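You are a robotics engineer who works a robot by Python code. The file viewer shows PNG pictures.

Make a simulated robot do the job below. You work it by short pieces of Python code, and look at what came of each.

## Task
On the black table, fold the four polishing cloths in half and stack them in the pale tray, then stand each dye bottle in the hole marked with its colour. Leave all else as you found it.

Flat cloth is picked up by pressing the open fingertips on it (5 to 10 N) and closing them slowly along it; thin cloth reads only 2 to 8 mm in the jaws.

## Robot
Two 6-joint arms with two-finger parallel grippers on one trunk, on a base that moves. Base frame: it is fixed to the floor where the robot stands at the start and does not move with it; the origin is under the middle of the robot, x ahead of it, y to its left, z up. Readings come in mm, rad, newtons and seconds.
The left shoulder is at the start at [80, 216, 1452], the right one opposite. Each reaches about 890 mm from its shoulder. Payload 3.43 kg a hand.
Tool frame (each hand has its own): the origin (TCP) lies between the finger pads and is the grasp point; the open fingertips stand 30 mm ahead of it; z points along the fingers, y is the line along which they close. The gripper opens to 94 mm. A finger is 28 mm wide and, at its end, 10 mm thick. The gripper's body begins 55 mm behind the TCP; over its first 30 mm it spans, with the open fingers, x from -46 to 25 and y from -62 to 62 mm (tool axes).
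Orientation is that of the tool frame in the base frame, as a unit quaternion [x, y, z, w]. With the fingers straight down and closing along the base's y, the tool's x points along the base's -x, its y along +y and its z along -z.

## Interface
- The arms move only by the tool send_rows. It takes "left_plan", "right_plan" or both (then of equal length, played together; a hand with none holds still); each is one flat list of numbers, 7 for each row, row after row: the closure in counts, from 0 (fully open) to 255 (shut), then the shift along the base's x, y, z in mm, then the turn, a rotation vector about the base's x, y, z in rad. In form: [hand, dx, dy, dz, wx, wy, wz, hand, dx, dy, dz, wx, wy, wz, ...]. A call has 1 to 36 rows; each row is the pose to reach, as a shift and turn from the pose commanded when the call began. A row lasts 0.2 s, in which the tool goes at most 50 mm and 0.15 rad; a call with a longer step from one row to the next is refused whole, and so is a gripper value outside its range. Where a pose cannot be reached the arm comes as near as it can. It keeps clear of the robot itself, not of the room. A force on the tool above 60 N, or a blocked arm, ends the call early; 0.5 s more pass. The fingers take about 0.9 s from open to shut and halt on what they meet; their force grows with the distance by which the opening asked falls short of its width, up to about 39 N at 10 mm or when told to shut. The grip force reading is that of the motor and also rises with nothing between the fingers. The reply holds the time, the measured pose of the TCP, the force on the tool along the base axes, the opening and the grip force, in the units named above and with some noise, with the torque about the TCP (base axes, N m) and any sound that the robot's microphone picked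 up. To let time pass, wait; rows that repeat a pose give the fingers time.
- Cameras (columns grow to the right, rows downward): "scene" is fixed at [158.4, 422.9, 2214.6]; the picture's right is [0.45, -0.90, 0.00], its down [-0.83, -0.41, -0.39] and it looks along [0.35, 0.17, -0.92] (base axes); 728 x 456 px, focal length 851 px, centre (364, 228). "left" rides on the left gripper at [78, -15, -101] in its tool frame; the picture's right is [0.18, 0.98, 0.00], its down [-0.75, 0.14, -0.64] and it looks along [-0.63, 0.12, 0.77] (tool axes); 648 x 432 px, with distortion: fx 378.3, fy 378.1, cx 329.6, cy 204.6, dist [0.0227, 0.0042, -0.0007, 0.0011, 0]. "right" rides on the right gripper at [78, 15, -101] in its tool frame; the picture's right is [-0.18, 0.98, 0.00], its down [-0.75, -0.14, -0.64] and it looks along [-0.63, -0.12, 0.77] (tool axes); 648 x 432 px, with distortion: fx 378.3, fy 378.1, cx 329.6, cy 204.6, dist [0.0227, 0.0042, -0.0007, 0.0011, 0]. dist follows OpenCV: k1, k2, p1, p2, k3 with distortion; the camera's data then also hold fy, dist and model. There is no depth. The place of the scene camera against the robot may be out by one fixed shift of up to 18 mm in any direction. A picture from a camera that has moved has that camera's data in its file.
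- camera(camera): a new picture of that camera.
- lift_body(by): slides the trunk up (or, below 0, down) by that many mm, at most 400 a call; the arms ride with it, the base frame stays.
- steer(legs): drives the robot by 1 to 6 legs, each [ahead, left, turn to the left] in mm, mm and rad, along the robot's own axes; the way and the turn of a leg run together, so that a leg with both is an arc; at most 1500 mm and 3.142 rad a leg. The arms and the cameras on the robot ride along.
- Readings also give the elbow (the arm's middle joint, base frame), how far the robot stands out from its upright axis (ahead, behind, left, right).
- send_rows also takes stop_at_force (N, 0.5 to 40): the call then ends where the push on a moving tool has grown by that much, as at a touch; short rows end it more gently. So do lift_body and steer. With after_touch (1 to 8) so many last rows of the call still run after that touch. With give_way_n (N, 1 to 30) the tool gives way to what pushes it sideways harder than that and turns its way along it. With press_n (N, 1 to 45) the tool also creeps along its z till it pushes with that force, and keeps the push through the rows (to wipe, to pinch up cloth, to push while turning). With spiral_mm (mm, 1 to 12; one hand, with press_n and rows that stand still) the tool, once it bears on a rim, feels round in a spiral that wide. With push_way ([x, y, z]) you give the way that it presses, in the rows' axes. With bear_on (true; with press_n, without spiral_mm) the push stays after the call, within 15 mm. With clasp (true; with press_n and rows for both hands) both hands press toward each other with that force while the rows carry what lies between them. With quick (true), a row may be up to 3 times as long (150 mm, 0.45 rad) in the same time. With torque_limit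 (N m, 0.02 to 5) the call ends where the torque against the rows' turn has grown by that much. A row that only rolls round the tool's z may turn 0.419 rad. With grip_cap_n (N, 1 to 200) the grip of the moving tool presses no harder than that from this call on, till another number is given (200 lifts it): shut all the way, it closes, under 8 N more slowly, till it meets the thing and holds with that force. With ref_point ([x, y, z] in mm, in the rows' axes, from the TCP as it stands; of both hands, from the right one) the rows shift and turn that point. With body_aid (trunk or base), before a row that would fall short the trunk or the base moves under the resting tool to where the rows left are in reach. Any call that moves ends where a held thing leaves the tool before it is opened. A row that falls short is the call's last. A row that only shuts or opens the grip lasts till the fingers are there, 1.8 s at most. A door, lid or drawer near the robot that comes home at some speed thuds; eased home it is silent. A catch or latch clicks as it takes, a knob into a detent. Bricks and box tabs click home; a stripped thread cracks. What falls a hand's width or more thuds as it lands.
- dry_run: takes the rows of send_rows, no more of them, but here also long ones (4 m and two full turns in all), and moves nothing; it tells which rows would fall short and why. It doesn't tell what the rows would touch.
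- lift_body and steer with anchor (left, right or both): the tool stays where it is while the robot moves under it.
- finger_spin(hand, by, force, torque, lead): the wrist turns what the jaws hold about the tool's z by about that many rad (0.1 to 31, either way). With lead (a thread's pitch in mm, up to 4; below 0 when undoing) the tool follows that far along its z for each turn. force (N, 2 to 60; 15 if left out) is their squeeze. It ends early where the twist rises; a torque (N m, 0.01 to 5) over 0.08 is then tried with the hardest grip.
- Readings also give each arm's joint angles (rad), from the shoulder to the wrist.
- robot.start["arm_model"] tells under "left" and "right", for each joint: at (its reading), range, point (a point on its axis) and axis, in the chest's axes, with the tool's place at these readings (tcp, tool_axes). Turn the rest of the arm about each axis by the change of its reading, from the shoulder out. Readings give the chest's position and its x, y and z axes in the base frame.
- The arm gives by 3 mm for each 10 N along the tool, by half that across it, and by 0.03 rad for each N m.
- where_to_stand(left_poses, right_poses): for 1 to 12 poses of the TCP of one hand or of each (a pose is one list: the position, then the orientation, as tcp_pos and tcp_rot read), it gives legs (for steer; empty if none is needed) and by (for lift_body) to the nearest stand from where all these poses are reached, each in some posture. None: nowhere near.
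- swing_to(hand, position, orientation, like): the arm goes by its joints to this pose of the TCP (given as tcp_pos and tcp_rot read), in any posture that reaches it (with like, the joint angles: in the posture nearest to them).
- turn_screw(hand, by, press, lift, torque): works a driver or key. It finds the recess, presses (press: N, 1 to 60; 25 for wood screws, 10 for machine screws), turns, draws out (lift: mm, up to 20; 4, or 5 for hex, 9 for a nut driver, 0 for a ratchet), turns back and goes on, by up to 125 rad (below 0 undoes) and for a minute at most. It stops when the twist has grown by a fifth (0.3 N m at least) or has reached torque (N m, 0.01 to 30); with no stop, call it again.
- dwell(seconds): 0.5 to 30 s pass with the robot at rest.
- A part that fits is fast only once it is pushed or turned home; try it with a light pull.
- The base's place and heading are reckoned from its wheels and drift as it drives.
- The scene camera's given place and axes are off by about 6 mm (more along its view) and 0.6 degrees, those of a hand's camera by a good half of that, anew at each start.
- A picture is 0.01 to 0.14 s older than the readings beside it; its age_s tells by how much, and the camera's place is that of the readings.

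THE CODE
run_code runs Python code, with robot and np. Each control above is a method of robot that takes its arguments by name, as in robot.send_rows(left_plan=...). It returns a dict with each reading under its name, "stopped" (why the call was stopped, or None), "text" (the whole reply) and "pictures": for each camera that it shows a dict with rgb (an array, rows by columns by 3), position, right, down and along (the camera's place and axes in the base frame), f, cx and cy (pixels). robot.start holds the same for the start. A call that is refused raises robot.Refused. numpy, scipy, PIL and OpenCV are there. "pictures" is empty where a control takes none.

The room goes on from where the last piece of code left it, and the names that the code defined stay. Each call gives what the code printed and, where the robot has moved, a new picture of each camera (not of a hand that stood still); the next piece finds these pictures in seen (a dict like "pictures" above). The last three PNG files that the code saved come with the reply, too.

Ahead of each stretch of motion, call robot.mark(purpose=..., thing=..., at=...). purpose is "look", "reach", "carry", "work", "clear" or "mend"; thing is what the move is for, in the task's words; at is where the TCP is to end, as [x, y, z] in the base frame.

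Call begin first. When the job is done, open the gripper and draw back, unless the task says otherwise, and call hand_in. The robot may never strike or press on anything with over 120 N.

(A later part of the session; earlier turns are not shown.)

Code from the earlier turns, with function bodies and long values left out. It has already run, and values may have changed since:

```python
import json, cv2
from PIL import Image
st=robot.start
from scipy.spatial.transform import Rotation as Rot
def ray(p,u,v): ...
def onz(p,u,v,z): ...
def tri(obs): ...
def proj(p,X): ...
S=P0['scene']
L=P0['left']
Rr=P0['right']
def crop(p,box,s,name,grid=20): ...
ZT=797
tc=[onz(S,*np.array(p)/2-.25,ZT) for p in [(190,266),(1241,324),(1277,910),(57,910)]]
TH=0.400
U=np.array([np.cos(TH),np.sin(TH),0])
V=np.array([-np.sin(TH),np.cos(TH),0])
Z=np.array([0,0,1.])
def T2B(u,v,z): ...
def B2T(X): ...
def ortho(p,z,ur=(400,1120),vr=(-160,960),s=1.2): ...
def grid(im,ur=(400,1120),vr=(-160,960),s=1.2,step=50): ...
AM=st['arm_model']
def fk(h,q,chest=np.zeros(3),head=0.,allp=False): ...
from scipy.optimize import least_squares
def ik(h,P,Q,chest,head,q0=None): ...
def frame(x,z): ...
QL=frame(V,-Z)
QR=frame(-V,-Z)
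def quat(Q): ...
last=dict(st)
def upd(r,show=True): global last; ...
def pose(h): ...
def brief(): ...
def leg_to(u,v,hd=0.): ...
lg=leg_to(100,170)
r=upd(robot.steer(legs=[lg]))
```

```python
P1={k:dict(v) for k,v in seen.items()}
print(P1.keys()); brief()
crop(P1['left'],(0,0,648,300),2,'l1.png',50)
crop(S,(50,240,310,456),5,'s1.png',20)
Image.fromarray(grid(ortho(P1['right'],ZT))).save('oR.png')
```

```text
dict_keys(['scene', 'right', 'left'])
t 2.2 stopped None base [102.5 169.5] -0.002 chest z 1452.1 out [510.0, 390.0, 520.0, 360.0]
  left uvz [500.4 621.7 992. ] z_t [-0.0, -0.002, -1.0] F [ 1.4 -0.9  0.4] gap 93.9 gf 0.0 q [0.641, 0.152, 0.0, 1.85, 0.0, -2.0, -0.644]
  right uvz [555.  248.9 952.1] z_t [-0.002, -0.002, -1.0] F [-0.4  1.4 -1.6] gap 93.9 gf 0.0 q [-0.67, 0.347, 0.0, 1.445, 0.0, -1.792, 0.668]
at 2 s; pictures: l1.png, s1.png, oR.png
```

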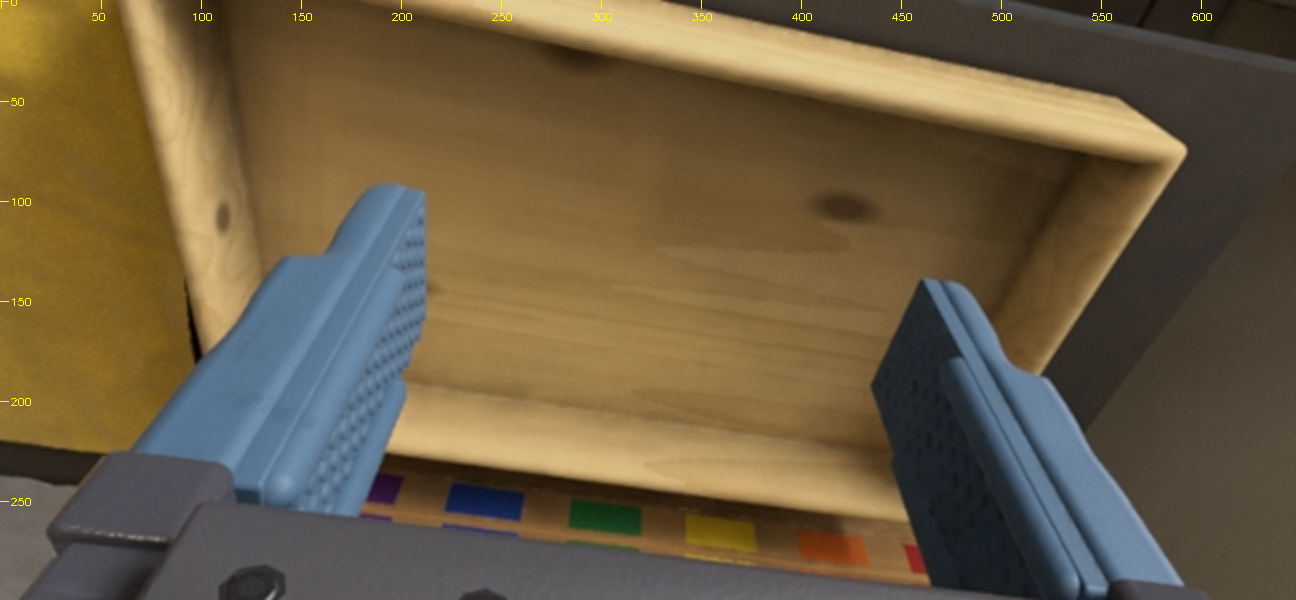

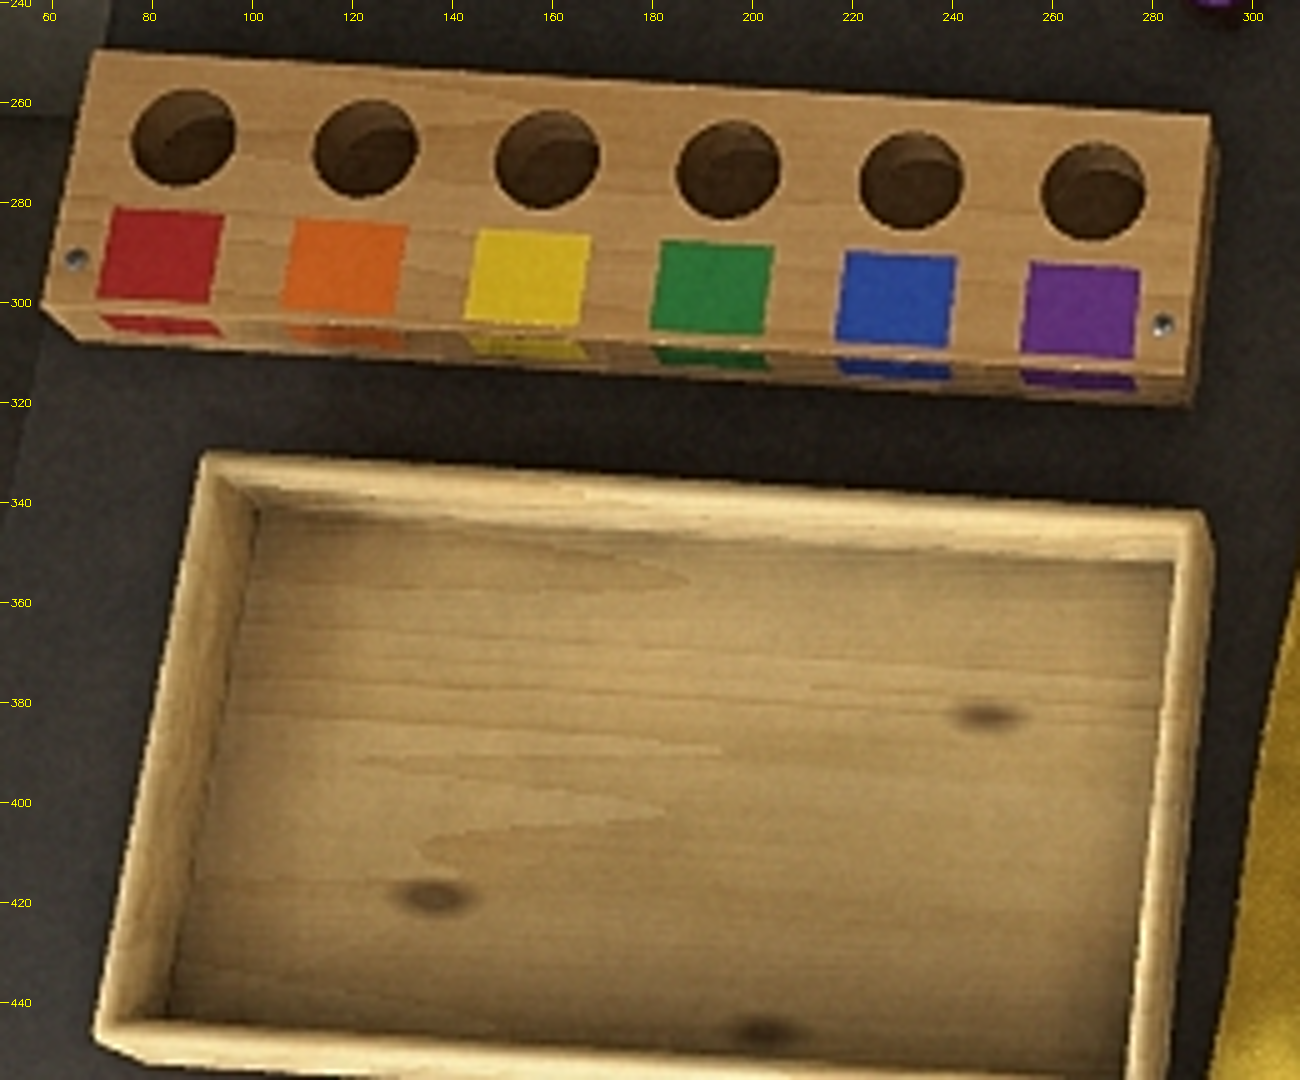

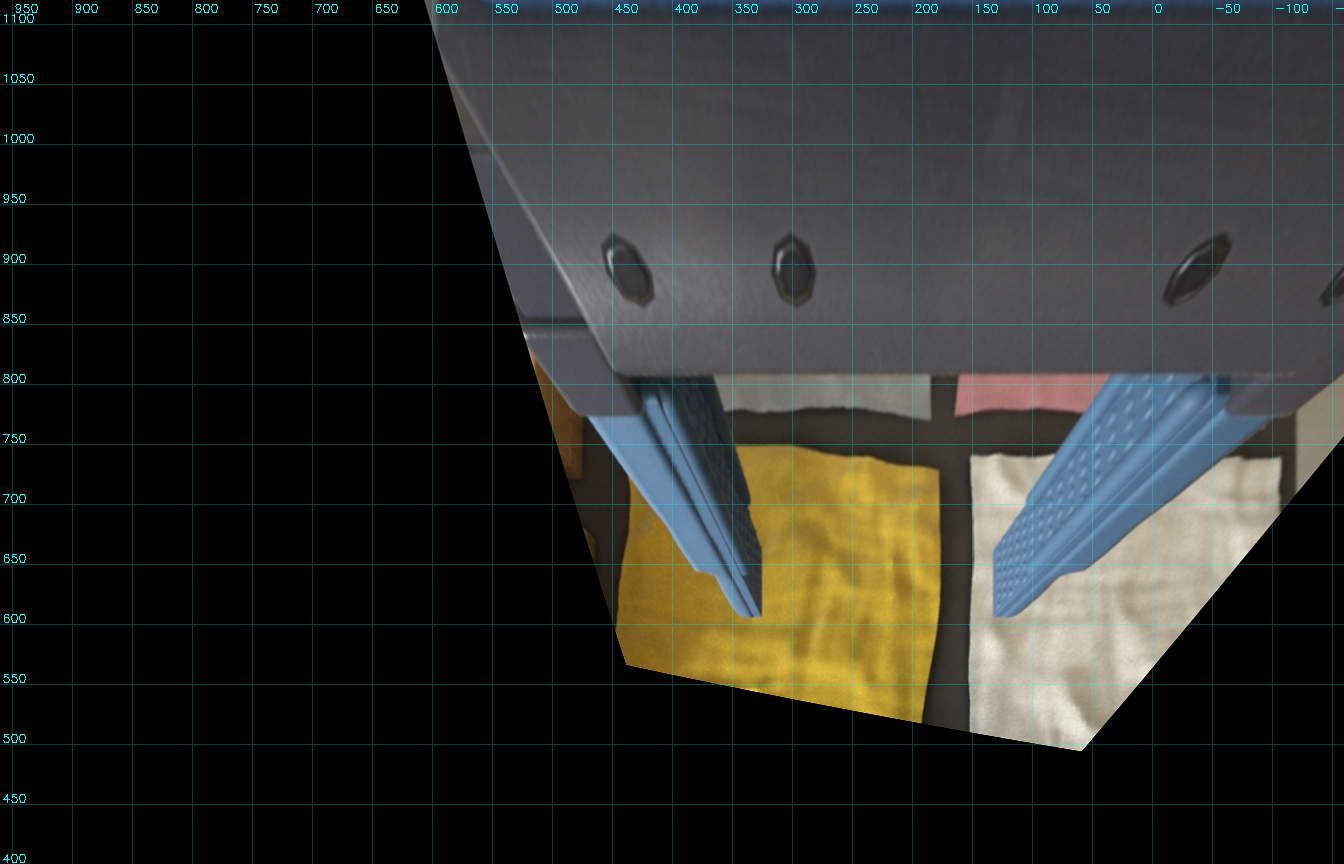

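```python
L1=P1['left']
for n,l,s in [('rim',(593,75),(68.3,446)),('foot',(560,49),(79,452.5)),('knot',(422,103),(136.5,419)),('knot2',(290,28),(202,445.5))]:
    x,e=tri([(L1,*l),(S,*s)]);print(n,B2T(x),e)
for z in (797,803): print(z,'foot L',B2T(onz(L1,560,49,z)),'S',B2T(onz(S,79,452.5,z)))
for z in (840,845,850,855): print(z,'rim L',B2T(onz(L1,593,75,z)),'S',[B2T(onz(S,*p,z)) for p in [(68.3,446),(90,330),(290,342)]])
print([B2T(onz(S,*p,808)) for p in [(101.5,342),(284,352),(83.5,442)]])

def smooth_path(wps,vmax=40.,wmax=.12,ease=True,n=None):
    """wps: list (one per hand) of lists of (P,Q,grip). PCHIP through the waypoints, common timing."""
    from scipy.interpolate import PchipInterpolator
    K=len(wps[0]);seg=np.zeros(K-1)
    for w in wps:
        for i in range(K-1):
            seg[i]=max(seg[i],np.linalg.norm(w[i+1][0]-w[i][0])/vmax,Rot.from_matrix(w[i+1][1]@w[i][1].T).magnitude()/wmax,1e-3)
    s=np.r_[0,np.cumsum(seg)];T=s[-1]
    N=n or int(np.ceil(T+(2 if ease else 0)))
    while True:
        t=np.arange(1,N+1)/N
        if ease:
            a=min(.5,2./N);vm=1/(1-a)
            f=np.where(t<a,vm*t*t/(2*a),np.where(t>1-a,1-vm*(1-t)**2/(2*a),vm*(t-a/2)))
        else: f=t
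        out=[];ok=True
        for w in wps:
            Y=np.array([np.r_[g,P-w[0][0],Rot.from_matrix(Q@w[0][1].T).as_rotvec()] for P,Q,g in w])
            rows=PchipInterpolator(s,Y)(f*T)
            rr=np.vstack([np.zeros(7),rows])
            dp=np.linalg.norm(np.diff(rr[:,1:4],axis=0),axis=1).max()
            dr=(Rot.from_rotvec(rr[1:,4:])*Rot.from_rotvec(rr[:-1,4:]).inv()).magnitude().max()
            ok&=dp<49 and dr<.147
            rows[:,0]=np.clip(np.round(rows[:,0]),0,255);out.append(rows)
        if ok: return out
        N+=1
G={'left':0,'right':0}
def cnt(gap): return float(np.clip(round(255*(1-gap/94.)),0,255))
def plan(left=None,right=None,**kw):
    hs=[(h,w) for h,w in (('left',left),('right',right)) if w]
    wps=[[(*pose(h),G[h])]+[(np.array(P,float),Q,g) for P,Q,g in w] for h,w in hs]
    rows=smooth_path(wps,**kw)
    return {h+'_plan':[float(x) for x in r.ravel()] for (h,_),r in zip(hs,rows)}
def dry(pl):
    r=robot.dry_run(**pl);print('rows',len(list(pl.values())[0])//7,r['text']);return r
def go(pl,**kw):
    r=robot.send_rows(**pl,**kw)
    for k,v in pl.items(): G[k[:-5]]=v[-7]
    upd(r)
    ex=[l for l in r['text'].split('\n') if not l.startswith(('left_','right_','time','trunk tr','robot x','stands','chest'))]
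    if ex: print('  |',ex)
    return r
g=cnt(50)
pl=plan(left=[(T2B(605,125,925),QL,g)],right=[(T2B(605,-65,925),QR,g)])
dry(pl)
```

```text
rim [488.5 810.8 824.5] [4.739465234448046, 4.739465234448026]
foot [485.4 807.3 778.1] [5.138483077247882, 5.1384830772478995]
knot [535.4 706.  818.1] [6.135273861274111, 6.135273861274001]
knot2 [495.  595.3 840.8] [0.9520307342328012, 0.9520307342327619]
797 foot L [486.3 793.9 797. ] S [478.3 802.5 797. ]
803 foot L [485.1 790.1 803. ] S [477.6 800.5 803. ]
840 rim L [489.1 797.7 840. ] S [array([482.1, 806.9, 840. ]), array([671.8, 807.8, 840. ]), array([671.8, 473. , 840. ])]
845 rim L [487.8 794.  845. ] S [array([481.5, 805.1, 845. ]), array([670.4, 806. , 845. ]), array([670.5, 472.5, 845. ])]
850 rim L [486.5 790.2 850. ] S [array([480.9, 803.4, 850. ]), array([669.1, 804.3, 850. ]), array([669.2, 471.9, 850. ])]
855 rim L [485.2 786.5 855. ] S [array([480.2, 801.7, 855. ]), array([667.8, 802.5, 855. ]), array([667.9, 471.4, 855. ])]
[array([660.6, 795.6, 808. ]), array([662.4, 484.8, 808. ]), array([493.9, 794.7, 808. ])]
rows 16 every row is in reach
at 2 s; pictures: scene
```

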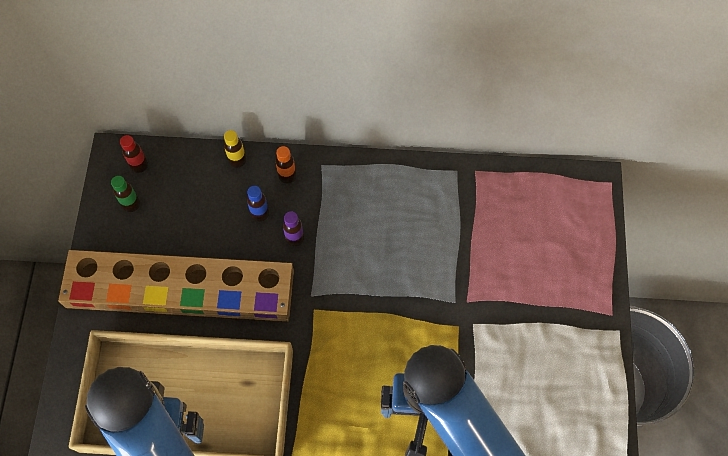

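```python
robot.mark(purpose='reach',thing='white polishing cloth',at=T2B(612,125,833).tolist())
pl=plan(left=[(T2B(612,125,925),QL,g)],right=[(T2B(612,-65,925),QR,g)])
r=go(pl)
```

```text
t 6.5 stopped None base [102.4 169.1] -0.002 chest z 1452.2 out [560.0, 390.0, 350.0, 360.0]
  left uvz [611.5 123.2 926.7] z_t [-0.001, 0.002, -1.0] F [ 0.7 -0.3  0.7] gap 50.7 gf 0.1 q [-0.543, 0.426, 0.0, 1.243, -0.002, -1.67, -1.021]
  right uvz [610.8 -67.3 925.5] z_t [0.002, 0.004, -1.0] F [0.7 0.  0.2] gap 50.1 gf 0.0 q [0.044, 0.211, 0.0, 1.553, 0.003, -1.763, -1.62]
  | ["left joints allow a turn about the tool's z of: [1.92, -4.014]", "right joints allow a turn about the tool's z of: [4.538, -1.396]"]
at 7 s; pictures: scene, right, left
```

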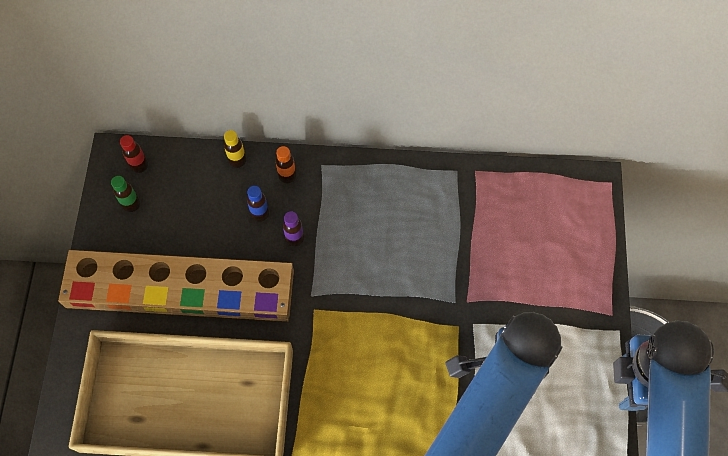

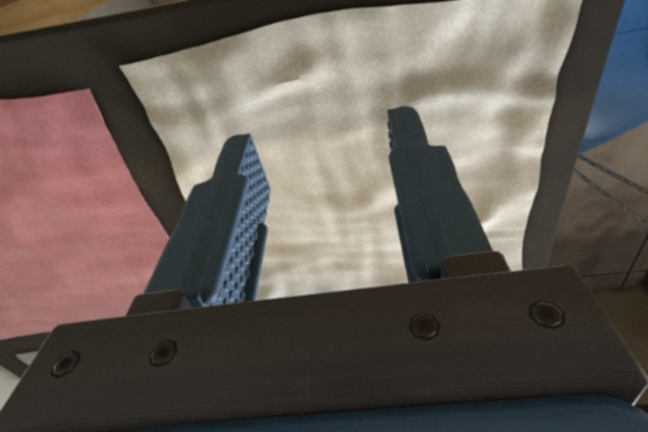

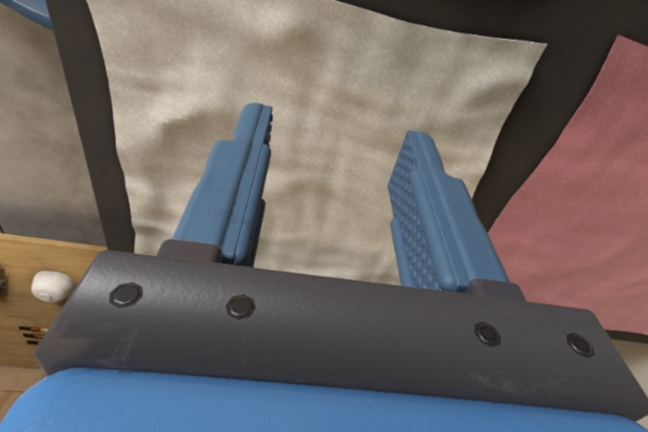

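```python
P2={k:dict(v) for k,v in seen.items()}
def duo(P,z,ur,vr,s,name,keys=('left','right'),step=25):
    Image.fromarray(np.hstack([grid(ortho(P[k],z,ur,vr,s),ur,vr,s,step) for k in keys])).save(name)
duo(P2,804,(430,800),(-130,200),2.2,'d.png')
for z in (200,300,400): print(z,B2T(onz(P2['right'],580,150,z)),B2T(onz(P2['right'],648,118,z)),B2T(onz(P2['left'],50,28,z)),B2T(onz(P2['left'],0,5,z)))
crop(P2['right'],(500,0,648,300),3,'c.png',50)
```

```text
200 [ 70.7 479.4 200. ] [-61.8 416.1 200. ] [  80.6 -127.7  200. ] [  -0.9 -102.8  200. ]
300 [134.3 403.8 300. ] [ 17.8 348.2 300. ] [143.  -88.1 300. ] [ 71.5 -66.2 300. ]
400 [197.9 328.2 400. ] [ 97.5 280.2 400. ] [205.5 -48.5 400. ] [143.8 -29.6 400. ]
at 7 s; pictures: d.png, c.png
```

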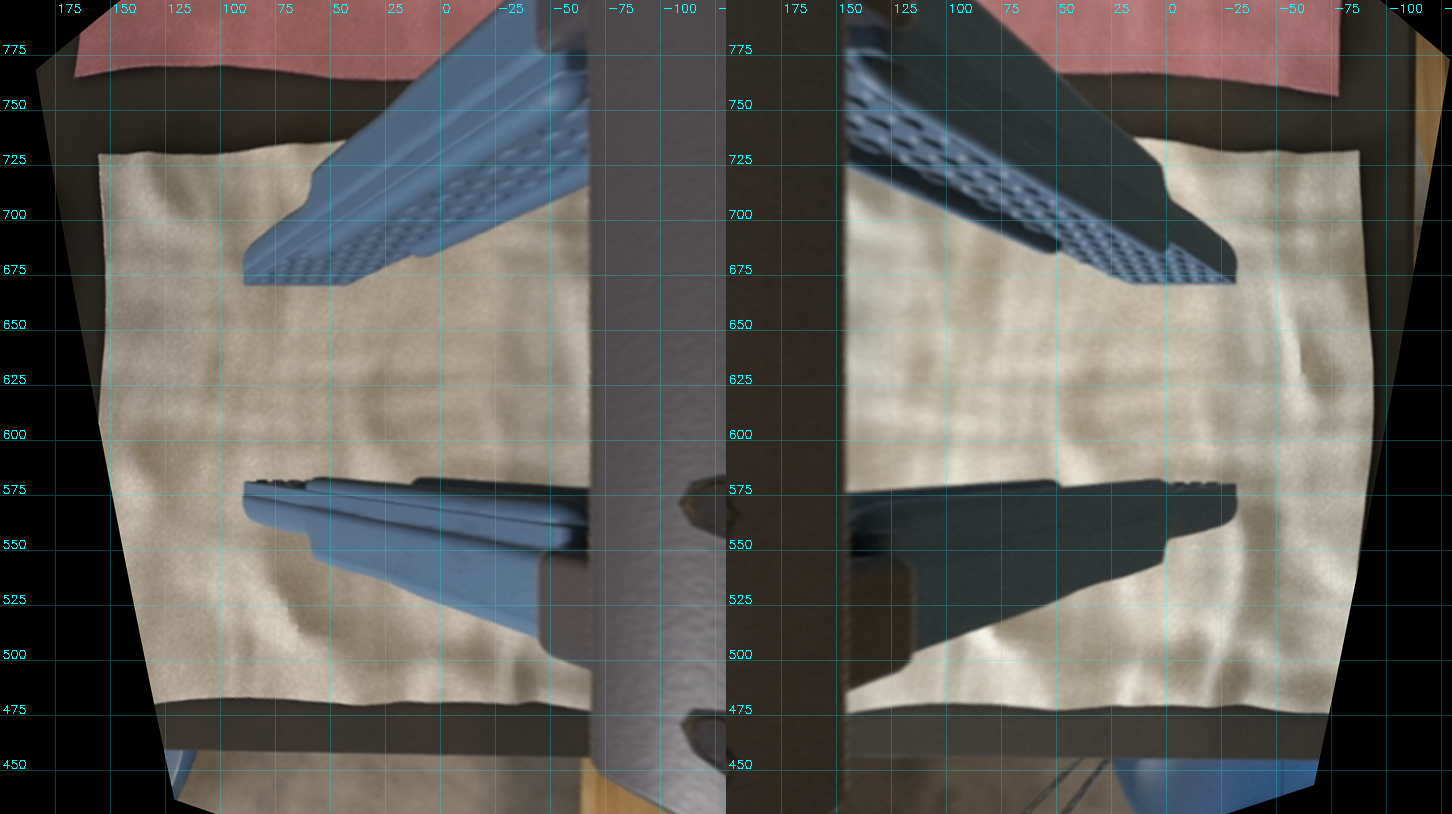

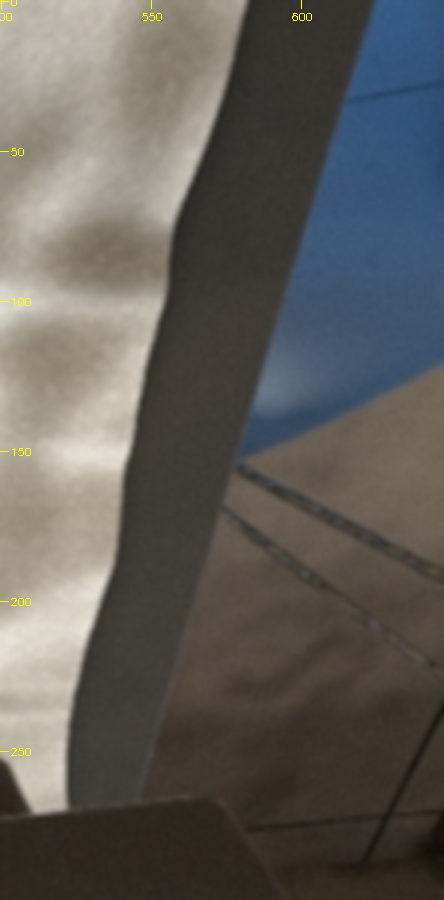

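```python
pl=plan(left=[(T2B(606,122,846),QL,g)],right=[(T2B(606,-58,846),QR,g)],vmax=30)
r=go(pl)
def still(gs,hands=('left','right')):
    return {h+'_plan':[float(x) for gg in gs for x in (gg,0,0,0,0,0,0)] for h in hands}
r=go(still([g]*4),press_n=7)
```

```text
t 8.0 stopped None base [102.4 169.1] -0.002 chest z 1452.2 out [560.0, 390.0, 350.0, 360.0]
  left uvz [606.3 122.4 845.8] z_t [0.006, -0.006, -1.0] F [ 0.8 -0.2  1.3] gap 50.7 gf 0.1 q [-0.548, 0.449, 0.0, 0.949, 0.0, -1.391, -1.016]
  right uvz [606.4 -57.5 846.3] z_t [-0.003, -0.002, -1.0] F [0.8 1.4 0.2] gap 50.1 gf 0.0 q [0.019, 0.211, 0.0, 1.306, -0.002, -1.518, -1.593]
  | ["left joints allow a turn about the tool's z of: [1.92, -4.014]", "right joints allow a turn about the tool's z of: [4.538, -1.396]"]
t 9.3 stopped None base [102.4 169.1] -0.002 chest z 1452.2 out [560.0, 390.0, 350.0, 360.0]
  left uvz [606.1 122.7 840. ] z_t [0.006, -0.006, -1.0] F [1.2 0.9 0.9] gap 50.7 gf 0.1 q [-0.548, 0.454, 0.0, 0.922, 0.0, -1.368, -1.016]
  right uvz [607.  -57.6 835.2] z_t [-0.003, -0.002, -1.0] F [-0.2 -0.3 -1.3] gap 50.1 gf 0.1 q [0.019, 0.22, 0.0, 1.26, -0.002, -1.482, -1.593]
  | ["left joints allow a turn about the tool's z of: [1.92, -4.014]", "right joints allow a turn about the tool's z of: [4.538, -1.396]"]
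at 9 s; pictures: scene, right, left
```

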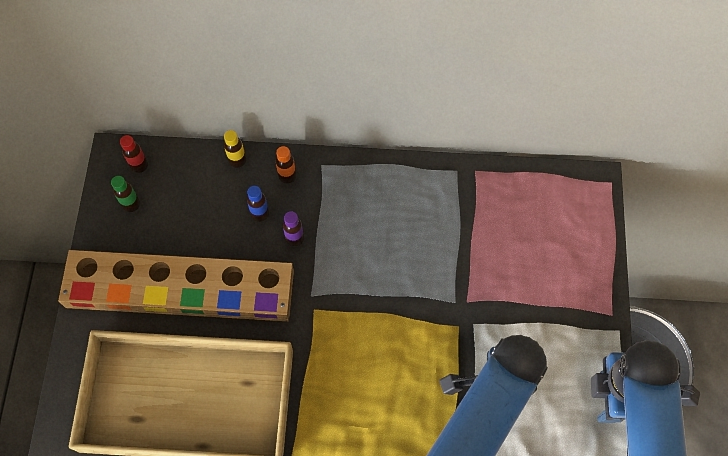

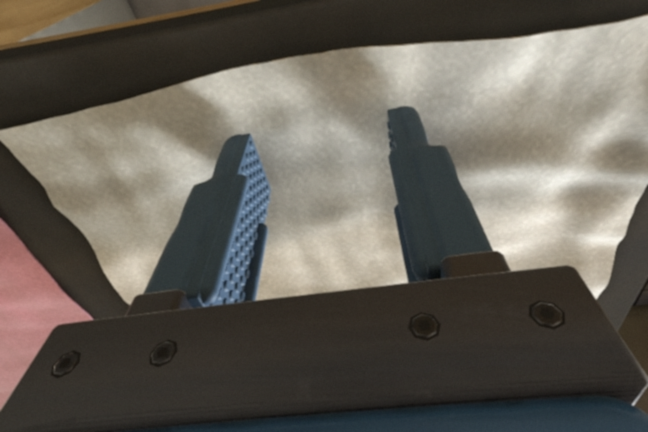

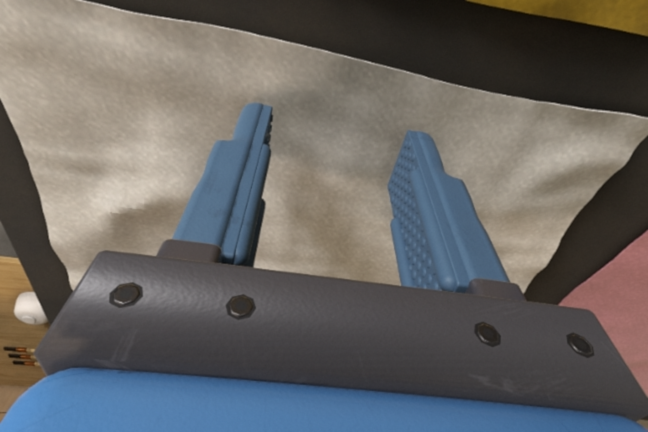

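```python
r=go(still([g]*10),press_n=7)
```

```text
t 11.4 stopped None base [102.3 169.1] -0.002 chest z 1452.3 out [560.0, 390.0, 350.0, 360.0]
  left uvz [605.8 122.2 831.5] z_t [0.004, -0.002, -1.0] F [-1.6 -0.1  7.3] gap 49.8 gf 0.0 q [-0.548, 0.476, 0.0, 0.855, 0.002, -1.328, -1.016]
  right uvz [606.6 -57.7 831.2] z_t [-0.001, -0.003, -1.0] F [-1.3  1.   5.6] gap 50.1 gf 0.0 q [0.019, 0.225, 0.0, 1.236, -0.003, -1.463, -1.593]
  | ["left joints allow a turn about the tool's z of: [1.92, -4.014]", "right joints allow a turn about the tool's z of: [4.538, -1.396]"]
at 11 s; pictures: scene, right, left
```

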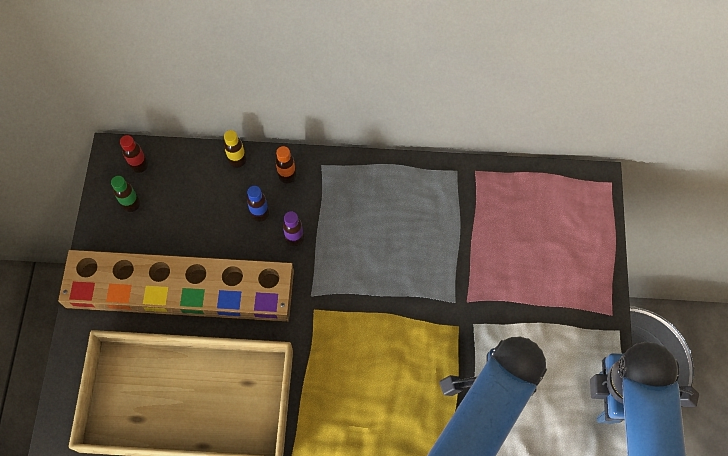

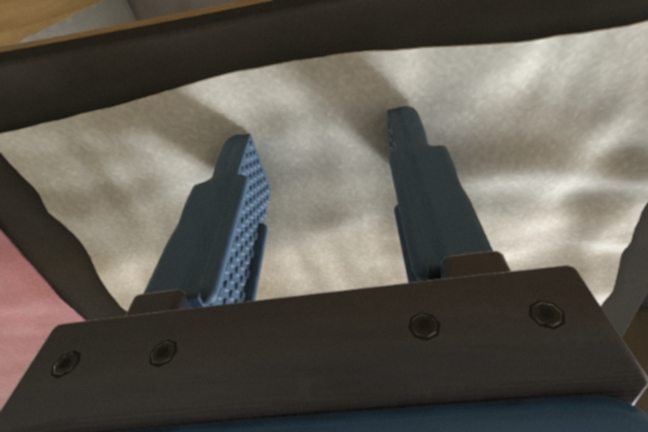

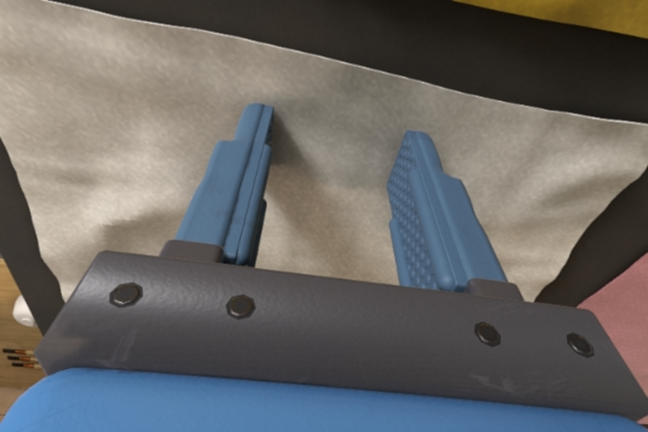

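```python
ZT=800
robot.mark(purpose='work',thing='white polishing cloth',at=T2B(606,122,831).tolist())
gs=[cnt(x) for x in (44,38,32,26,20,14,7,0,0)]
r=go(still(gs),press_n=7)
```

```text
t 20.2 stopped None base [102.4 169.1] -0.002 chest z 1452.2 out [560.0, 390.0, 350.0, 360.0]
  left uvz [605.8 121.9 831.6] z_t [0.006, -0.001, -1.0] F [-0.9 -0.8  6.7] gap 3.0 gf 6.2 q [-0.55, 0.475, 0.0, 0.857, -0.002, -1.328, -1.018]
  right uvz [606.3 -57.2 831.2] z_t [-0.002, -0.004, -1.0] F [-0.7  0.6  9.1] gap 2.1 gf 5.2 q [0.019, 0.225, 0.0, 1.236, -0.002, -1.464, -1.592]
  | ["left joints allow a turn about the tool's z of: [1.92, -4.014]", "right joints allow a turn about the tool's z of: [4.538, -1.396]"]
at 20 s; pictures: scene, right, left
```

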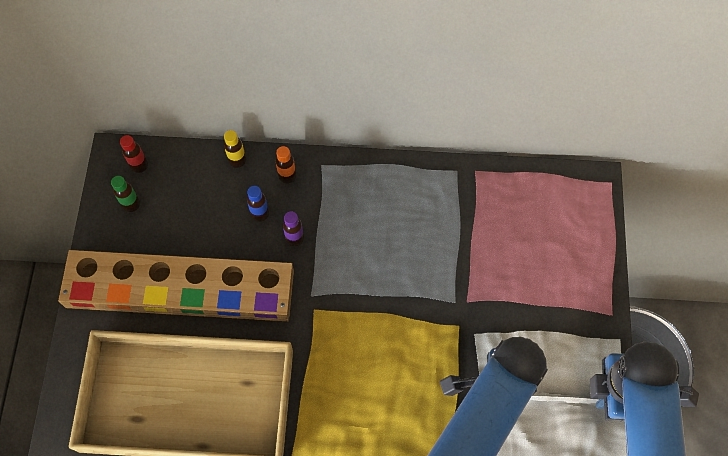

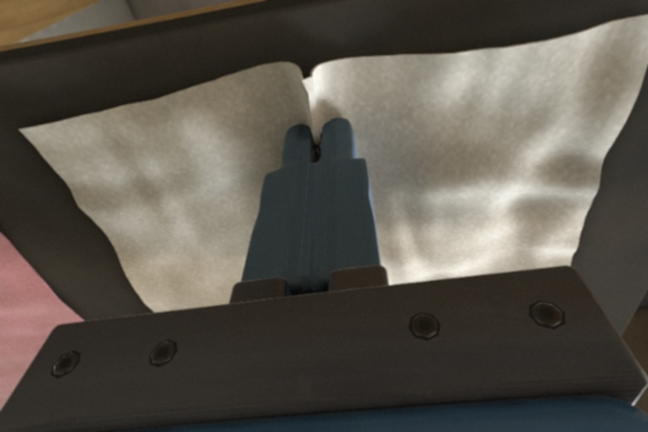

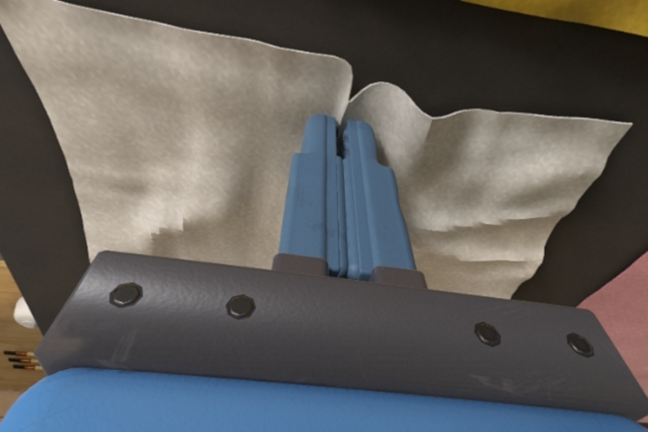

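```python
def tip(h,u,v,z,lean=0.,g=255):
    a=np.radians(lean);zt=-Z*np.cos(a)+U*np.sin(a)
    Q=frame(V if h=='left' else -V,zt)
    return (T2B(u,v,z)-30*zt,Q,g)
def both(pts,half=90):
    """pts: (u,vmid,z,lean,grip)"""
    return dict(left=[tip('left',u,v+half,z,l,g) for u,v,z,l,g in pts],right=[tip('right',u,v-half,z,l,g) for u,v,z,l,g in pts])
pl=plan(**both([(606,32,860,0,255),(606,32,975,15,255)]),vmax=16)
dry(pl)
robot.mark(purpose='work',thing='white polishing cloth',at=T2B(598,122,1004).tolist())
r=go(pl)
```

```text
rows 13 every row is in reach
t 23.3 stopped None base [102.4 169.1] -0.002 chest z 1452.2 out [530.0, 390.0, 350.0, 360.0]
  left uvz [598.4 122.1 999.9] z_t [0.256, -0.002, -0.967] F [-1.1 -1.5 -0.2] gap 1.8 gf 39.3 q [-0.62, 0.291, 0.0, 1.656, -0.152, -1.735, -0.984]
  right uvz [ 598.7  -58.2 1000.1] z_t [0.258, 0.002, -0.966] F [-0.7  3.5 -1.5] gap 2.1 gf 5.5 q [0.028, 0.075, 0.0, 1.946, 0.01, -1.761, -1.6]
  | ["left joints allow a turn about the tool's z of: [1.92, -3.84]", "right joints allow a turn about the tool's z of: [4.538, -1.396]"]
at 23 s; pictures: scene, right, left
```

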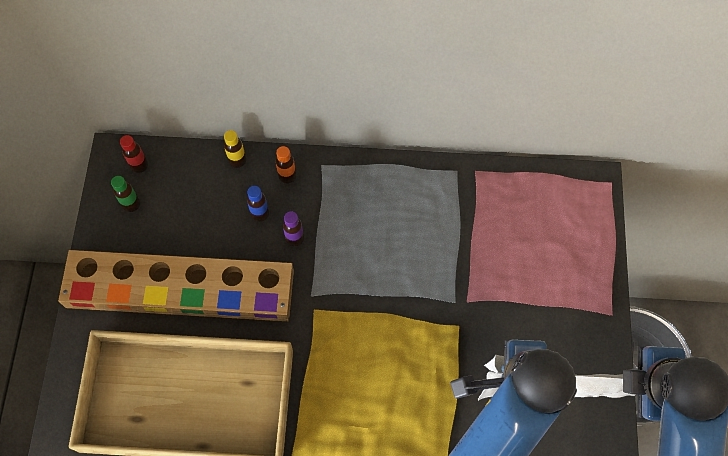

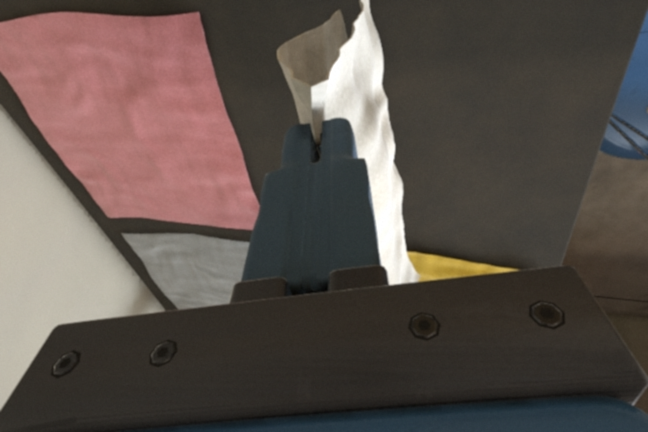

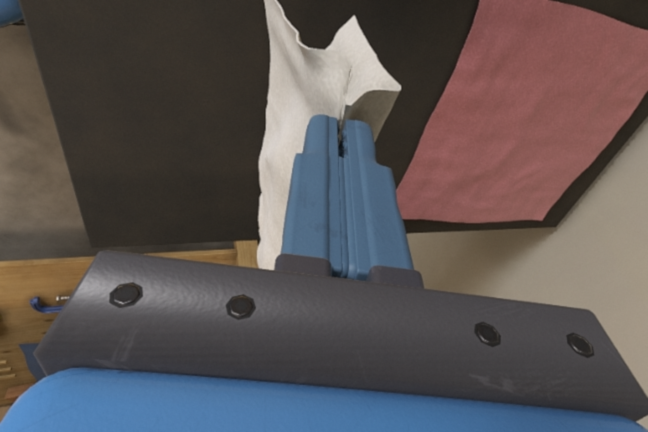

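```python
P3={k:dict(v) for k,v in seen.items()}
crop(P3['left'],(220,0,440,290),3,'a.png',20)
crop(P3['right'],(230,0,450,290),3,'b.png',20)
crop(P3['scene'],(440,320,728,456),5,'c.png',20)
for k in ('left','right'): print(k,B2T(P3[k]['position']))
```

```text
left [ 559.4  199.3 1093.8]
right [ 559.1 -136.  1093.8]
at 23 s; pictures: a.png, b.png, c.png
```

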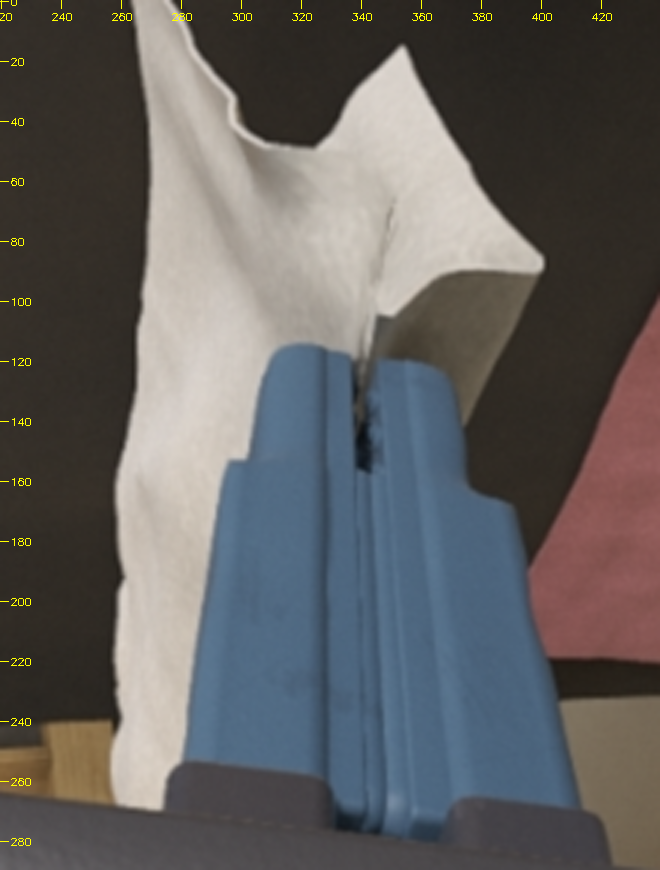

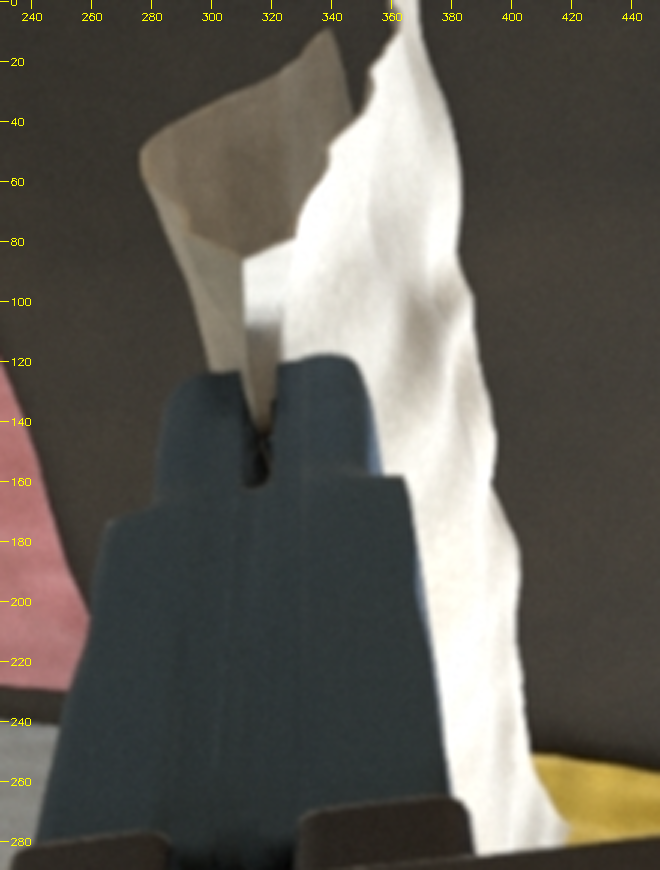

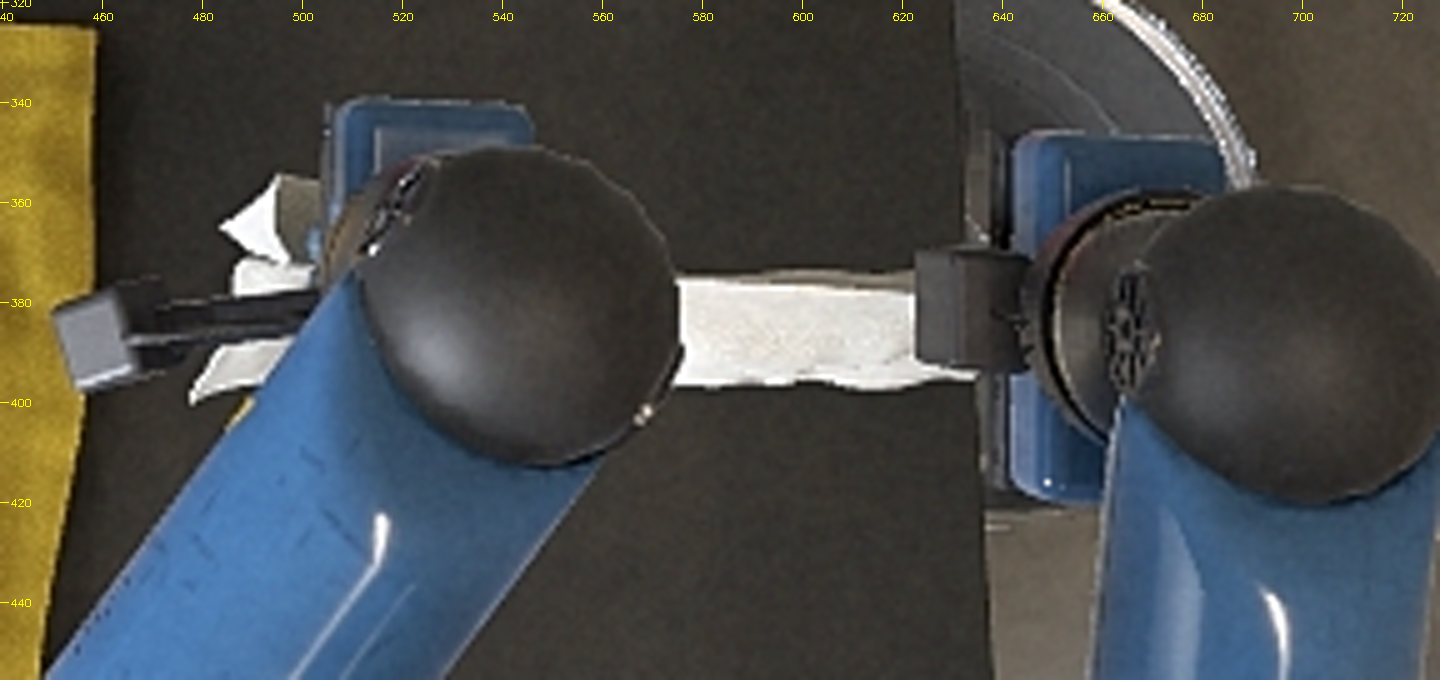

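```python
def tri_uz(obs):
    A=[];b=[]
    for p,x,y in obs:
        o,d=ray(p,x,y);o=B2T(o);d=B2T(d);n=np.array([d[2],-d[0]]);n/=np.linalg.norm(n);A.append(n);b.append(n@o[[0,2]])
    return np.linalg.lstsq(np.array(A),np.array(b),rcond=None)[0]
print('bottom edge u,z',tri_uz([(P3['scene'],595,396),(P3['left'],259,200)]),tri_uz([(P3['scene'],595,396),(P3['right'],402,200)]))
robot.mark(purpose='carry',thing='white polishing cloth',at=T2B(540,725,845).tolist())
r=upd(robot.steer(legs=[leg_to(102,470)]))
pl=plan(**both([(612,400,990,15,255),(645,632,990,15,255)]),vmax=32)
dry(pl)
```

```text
bottom edge u,z [ 568.  1044.5] [ 565.  1057.9]
t 25.3 stopped None base [101.3 466.7] -0.005 chest z 1452.2 out [530.0, 390.0, 340.0, 350.0]
  left uvz [ 599.8  424.1 1000.3] z_t [0.254, -0.005, -0.967] F [-1.  -1.9  0.5] gap 1.8 gf 39.1 q [-0.618, 0.291, 0.0, 1.656, -0.15, -1.735, -0.986]
  right uvz [ 599.9  243.8 1000.3] z_t [0.258, -0.0, -0.966] F [-0.5  2.5 -1.3] gap 2.1 gf 4.9 q [0.026, 0.075, 0.0, 1.946, 0.01, -1.761, -1.6]
rows 12 every row is in reach
at 25 s; pictures: scene, right, left
```

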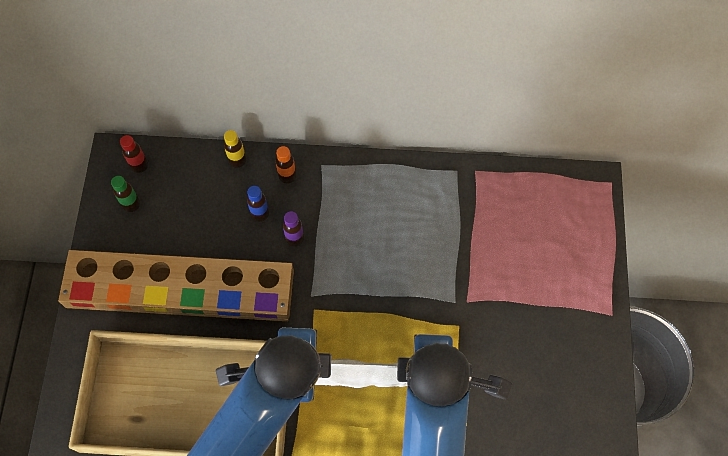

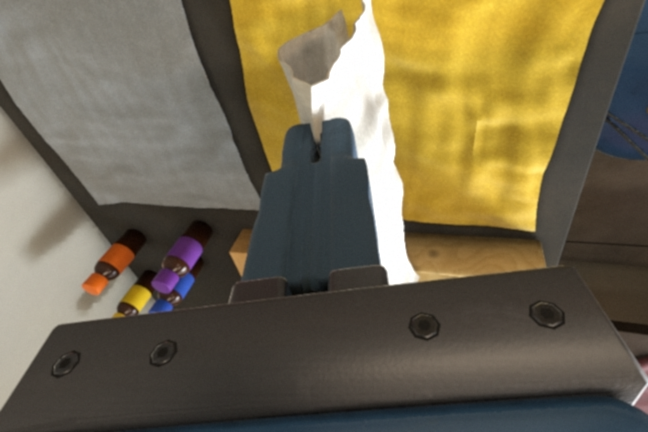

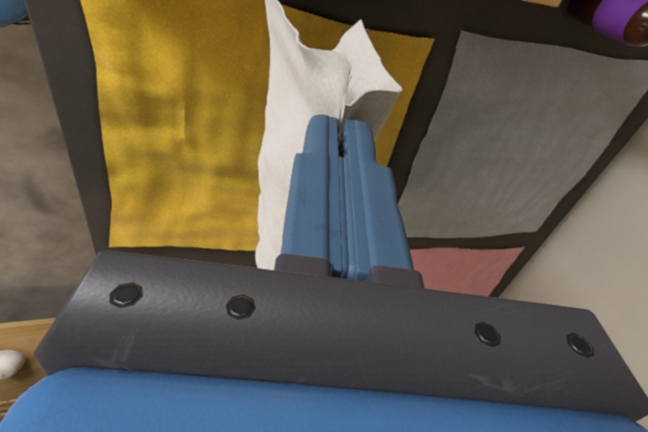

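```python
P4={k:dict(v) for k,v in seen.items()}
duo(P4,801,(430,1070),(120,520),1.6,'d.png',step=50)
Image.fromarray(grid(ortho(S,801,(430,1070),(120,520),1.6),(430,1070),(120,520),1.6,50)).save('e.png')
```

```text
at 25 s; pictures: d.png, e.png
```

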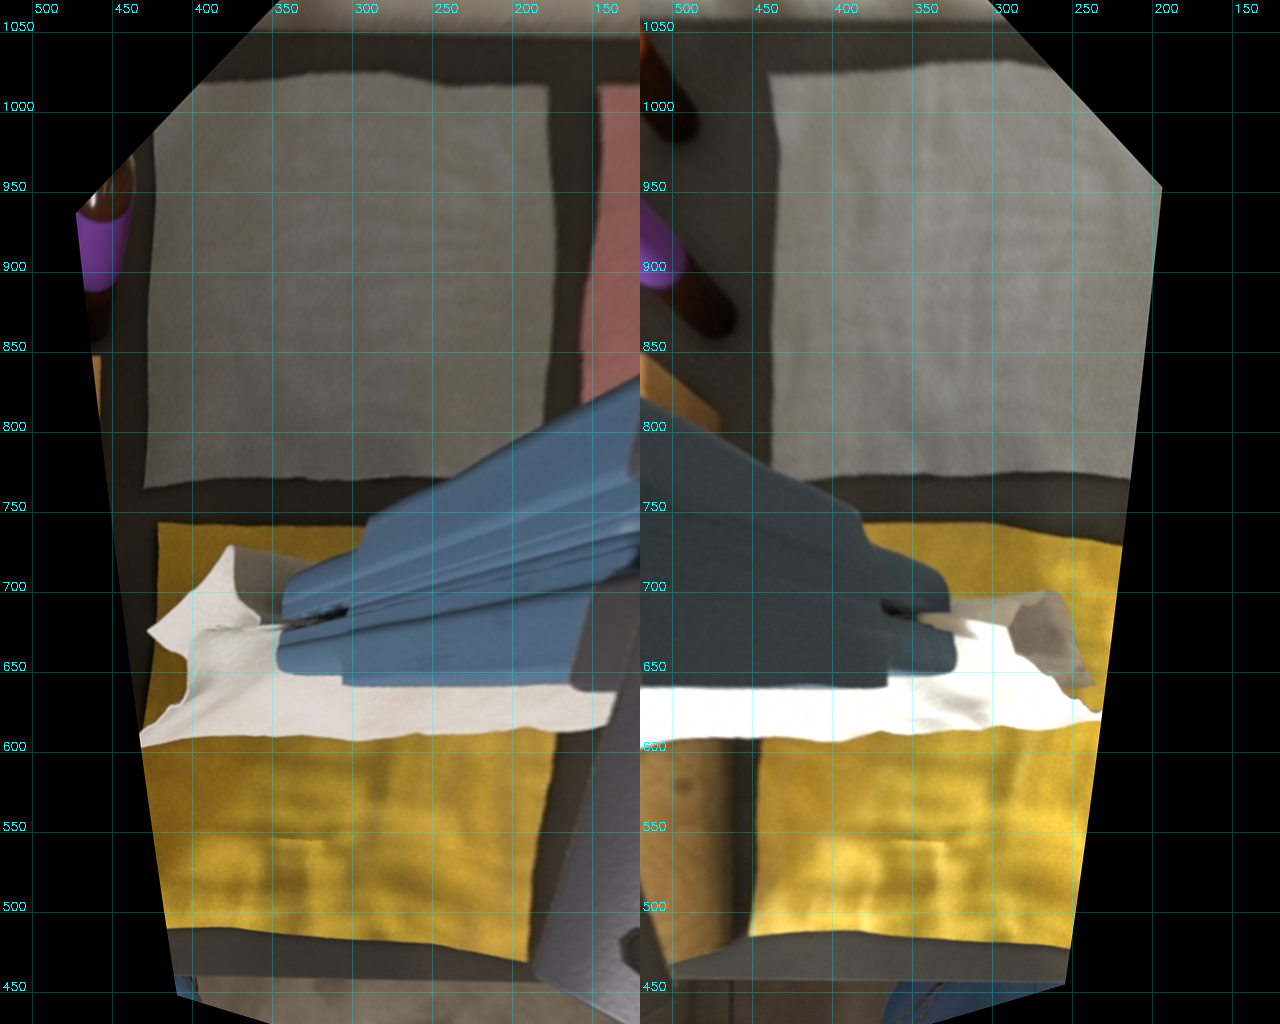

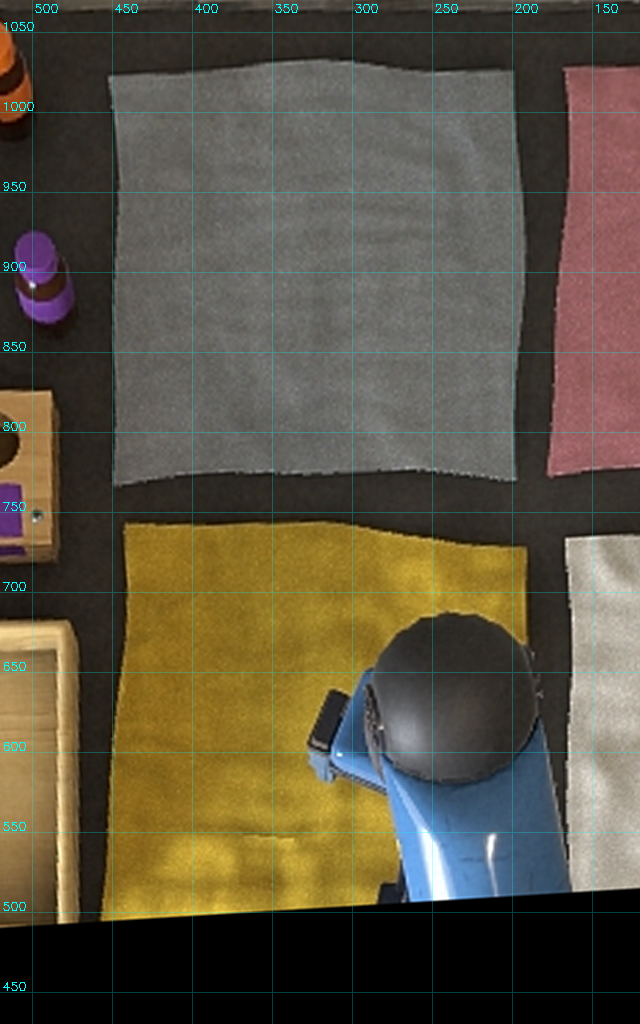

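```python
pl=plan(**both([(612,400,990,15,255),(648,600,988,15,255),(654,625,965,15,255)]),vmax=32)
r=go(pl)
pl=plan(**both([(652,625,935,15,255),(637,625,915,14,255),(595,625,875,12,255)]),vmax=12)
r=go(pl)
```

```text
t 29.2 stopped None base [101.3 466.6] -0.005 chest z 1452.2 out [580.0, 390.0, 350.0, 350.0]
  left uvz [645.3 712.5 994.1] z_t [0.263, 0.006, -0.965] F [-0.6 -1.3  0.3] gap 1.8 gf 38.6 q [0.072, 0.185, 0.0, 1.785, 0.012, -1.703, -1.634]
  right uvz [646.1 532.9 994.3] z_t [0.257, -0.0, -0.966] F [-0.6  1.2 -0.6] gap 2.1 gf 5.4 q [-0.6, 0.428, 0.0, 1.433, -0.145, -1.642, -1.002]
  | ["left joints allow a turn about the tool's z of: [1.222, -4.538]", "right joints allow a turn about the tool's z of: [4.014, -1.92]"]
t 31.9 stopped None base [101.3 466.6] -0.005 chest z 1452.2 out [520.0, 390.0, 350.0, 350.0]
  left uvz [589.1 714.5 904.2] z_t [0.204, 0.002, -0.979] F [ 0.2 -0.6  1.1] gap 1.8 gf 38.9 q [0.087, 0.026, 0.0, 1.705, 0.014, -1.525, -1.653]
  right uvz [588.2 535.  903.1] z_t [0.208, -0.001, -0.978] F [-0.   0.8 -1.6] gap 2.1 gf 5.1 q [-0.663, 0.298, 0.0, 1.349, -0.129, -1.48, -0.906]
  | ["left joints allow a turn about the tool's z of: [1.222, -4.538]", "right joints allow a turn about the tool's z of: [3.84, -2.094]"]
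at 32 s; pictures: scene, right, left
```

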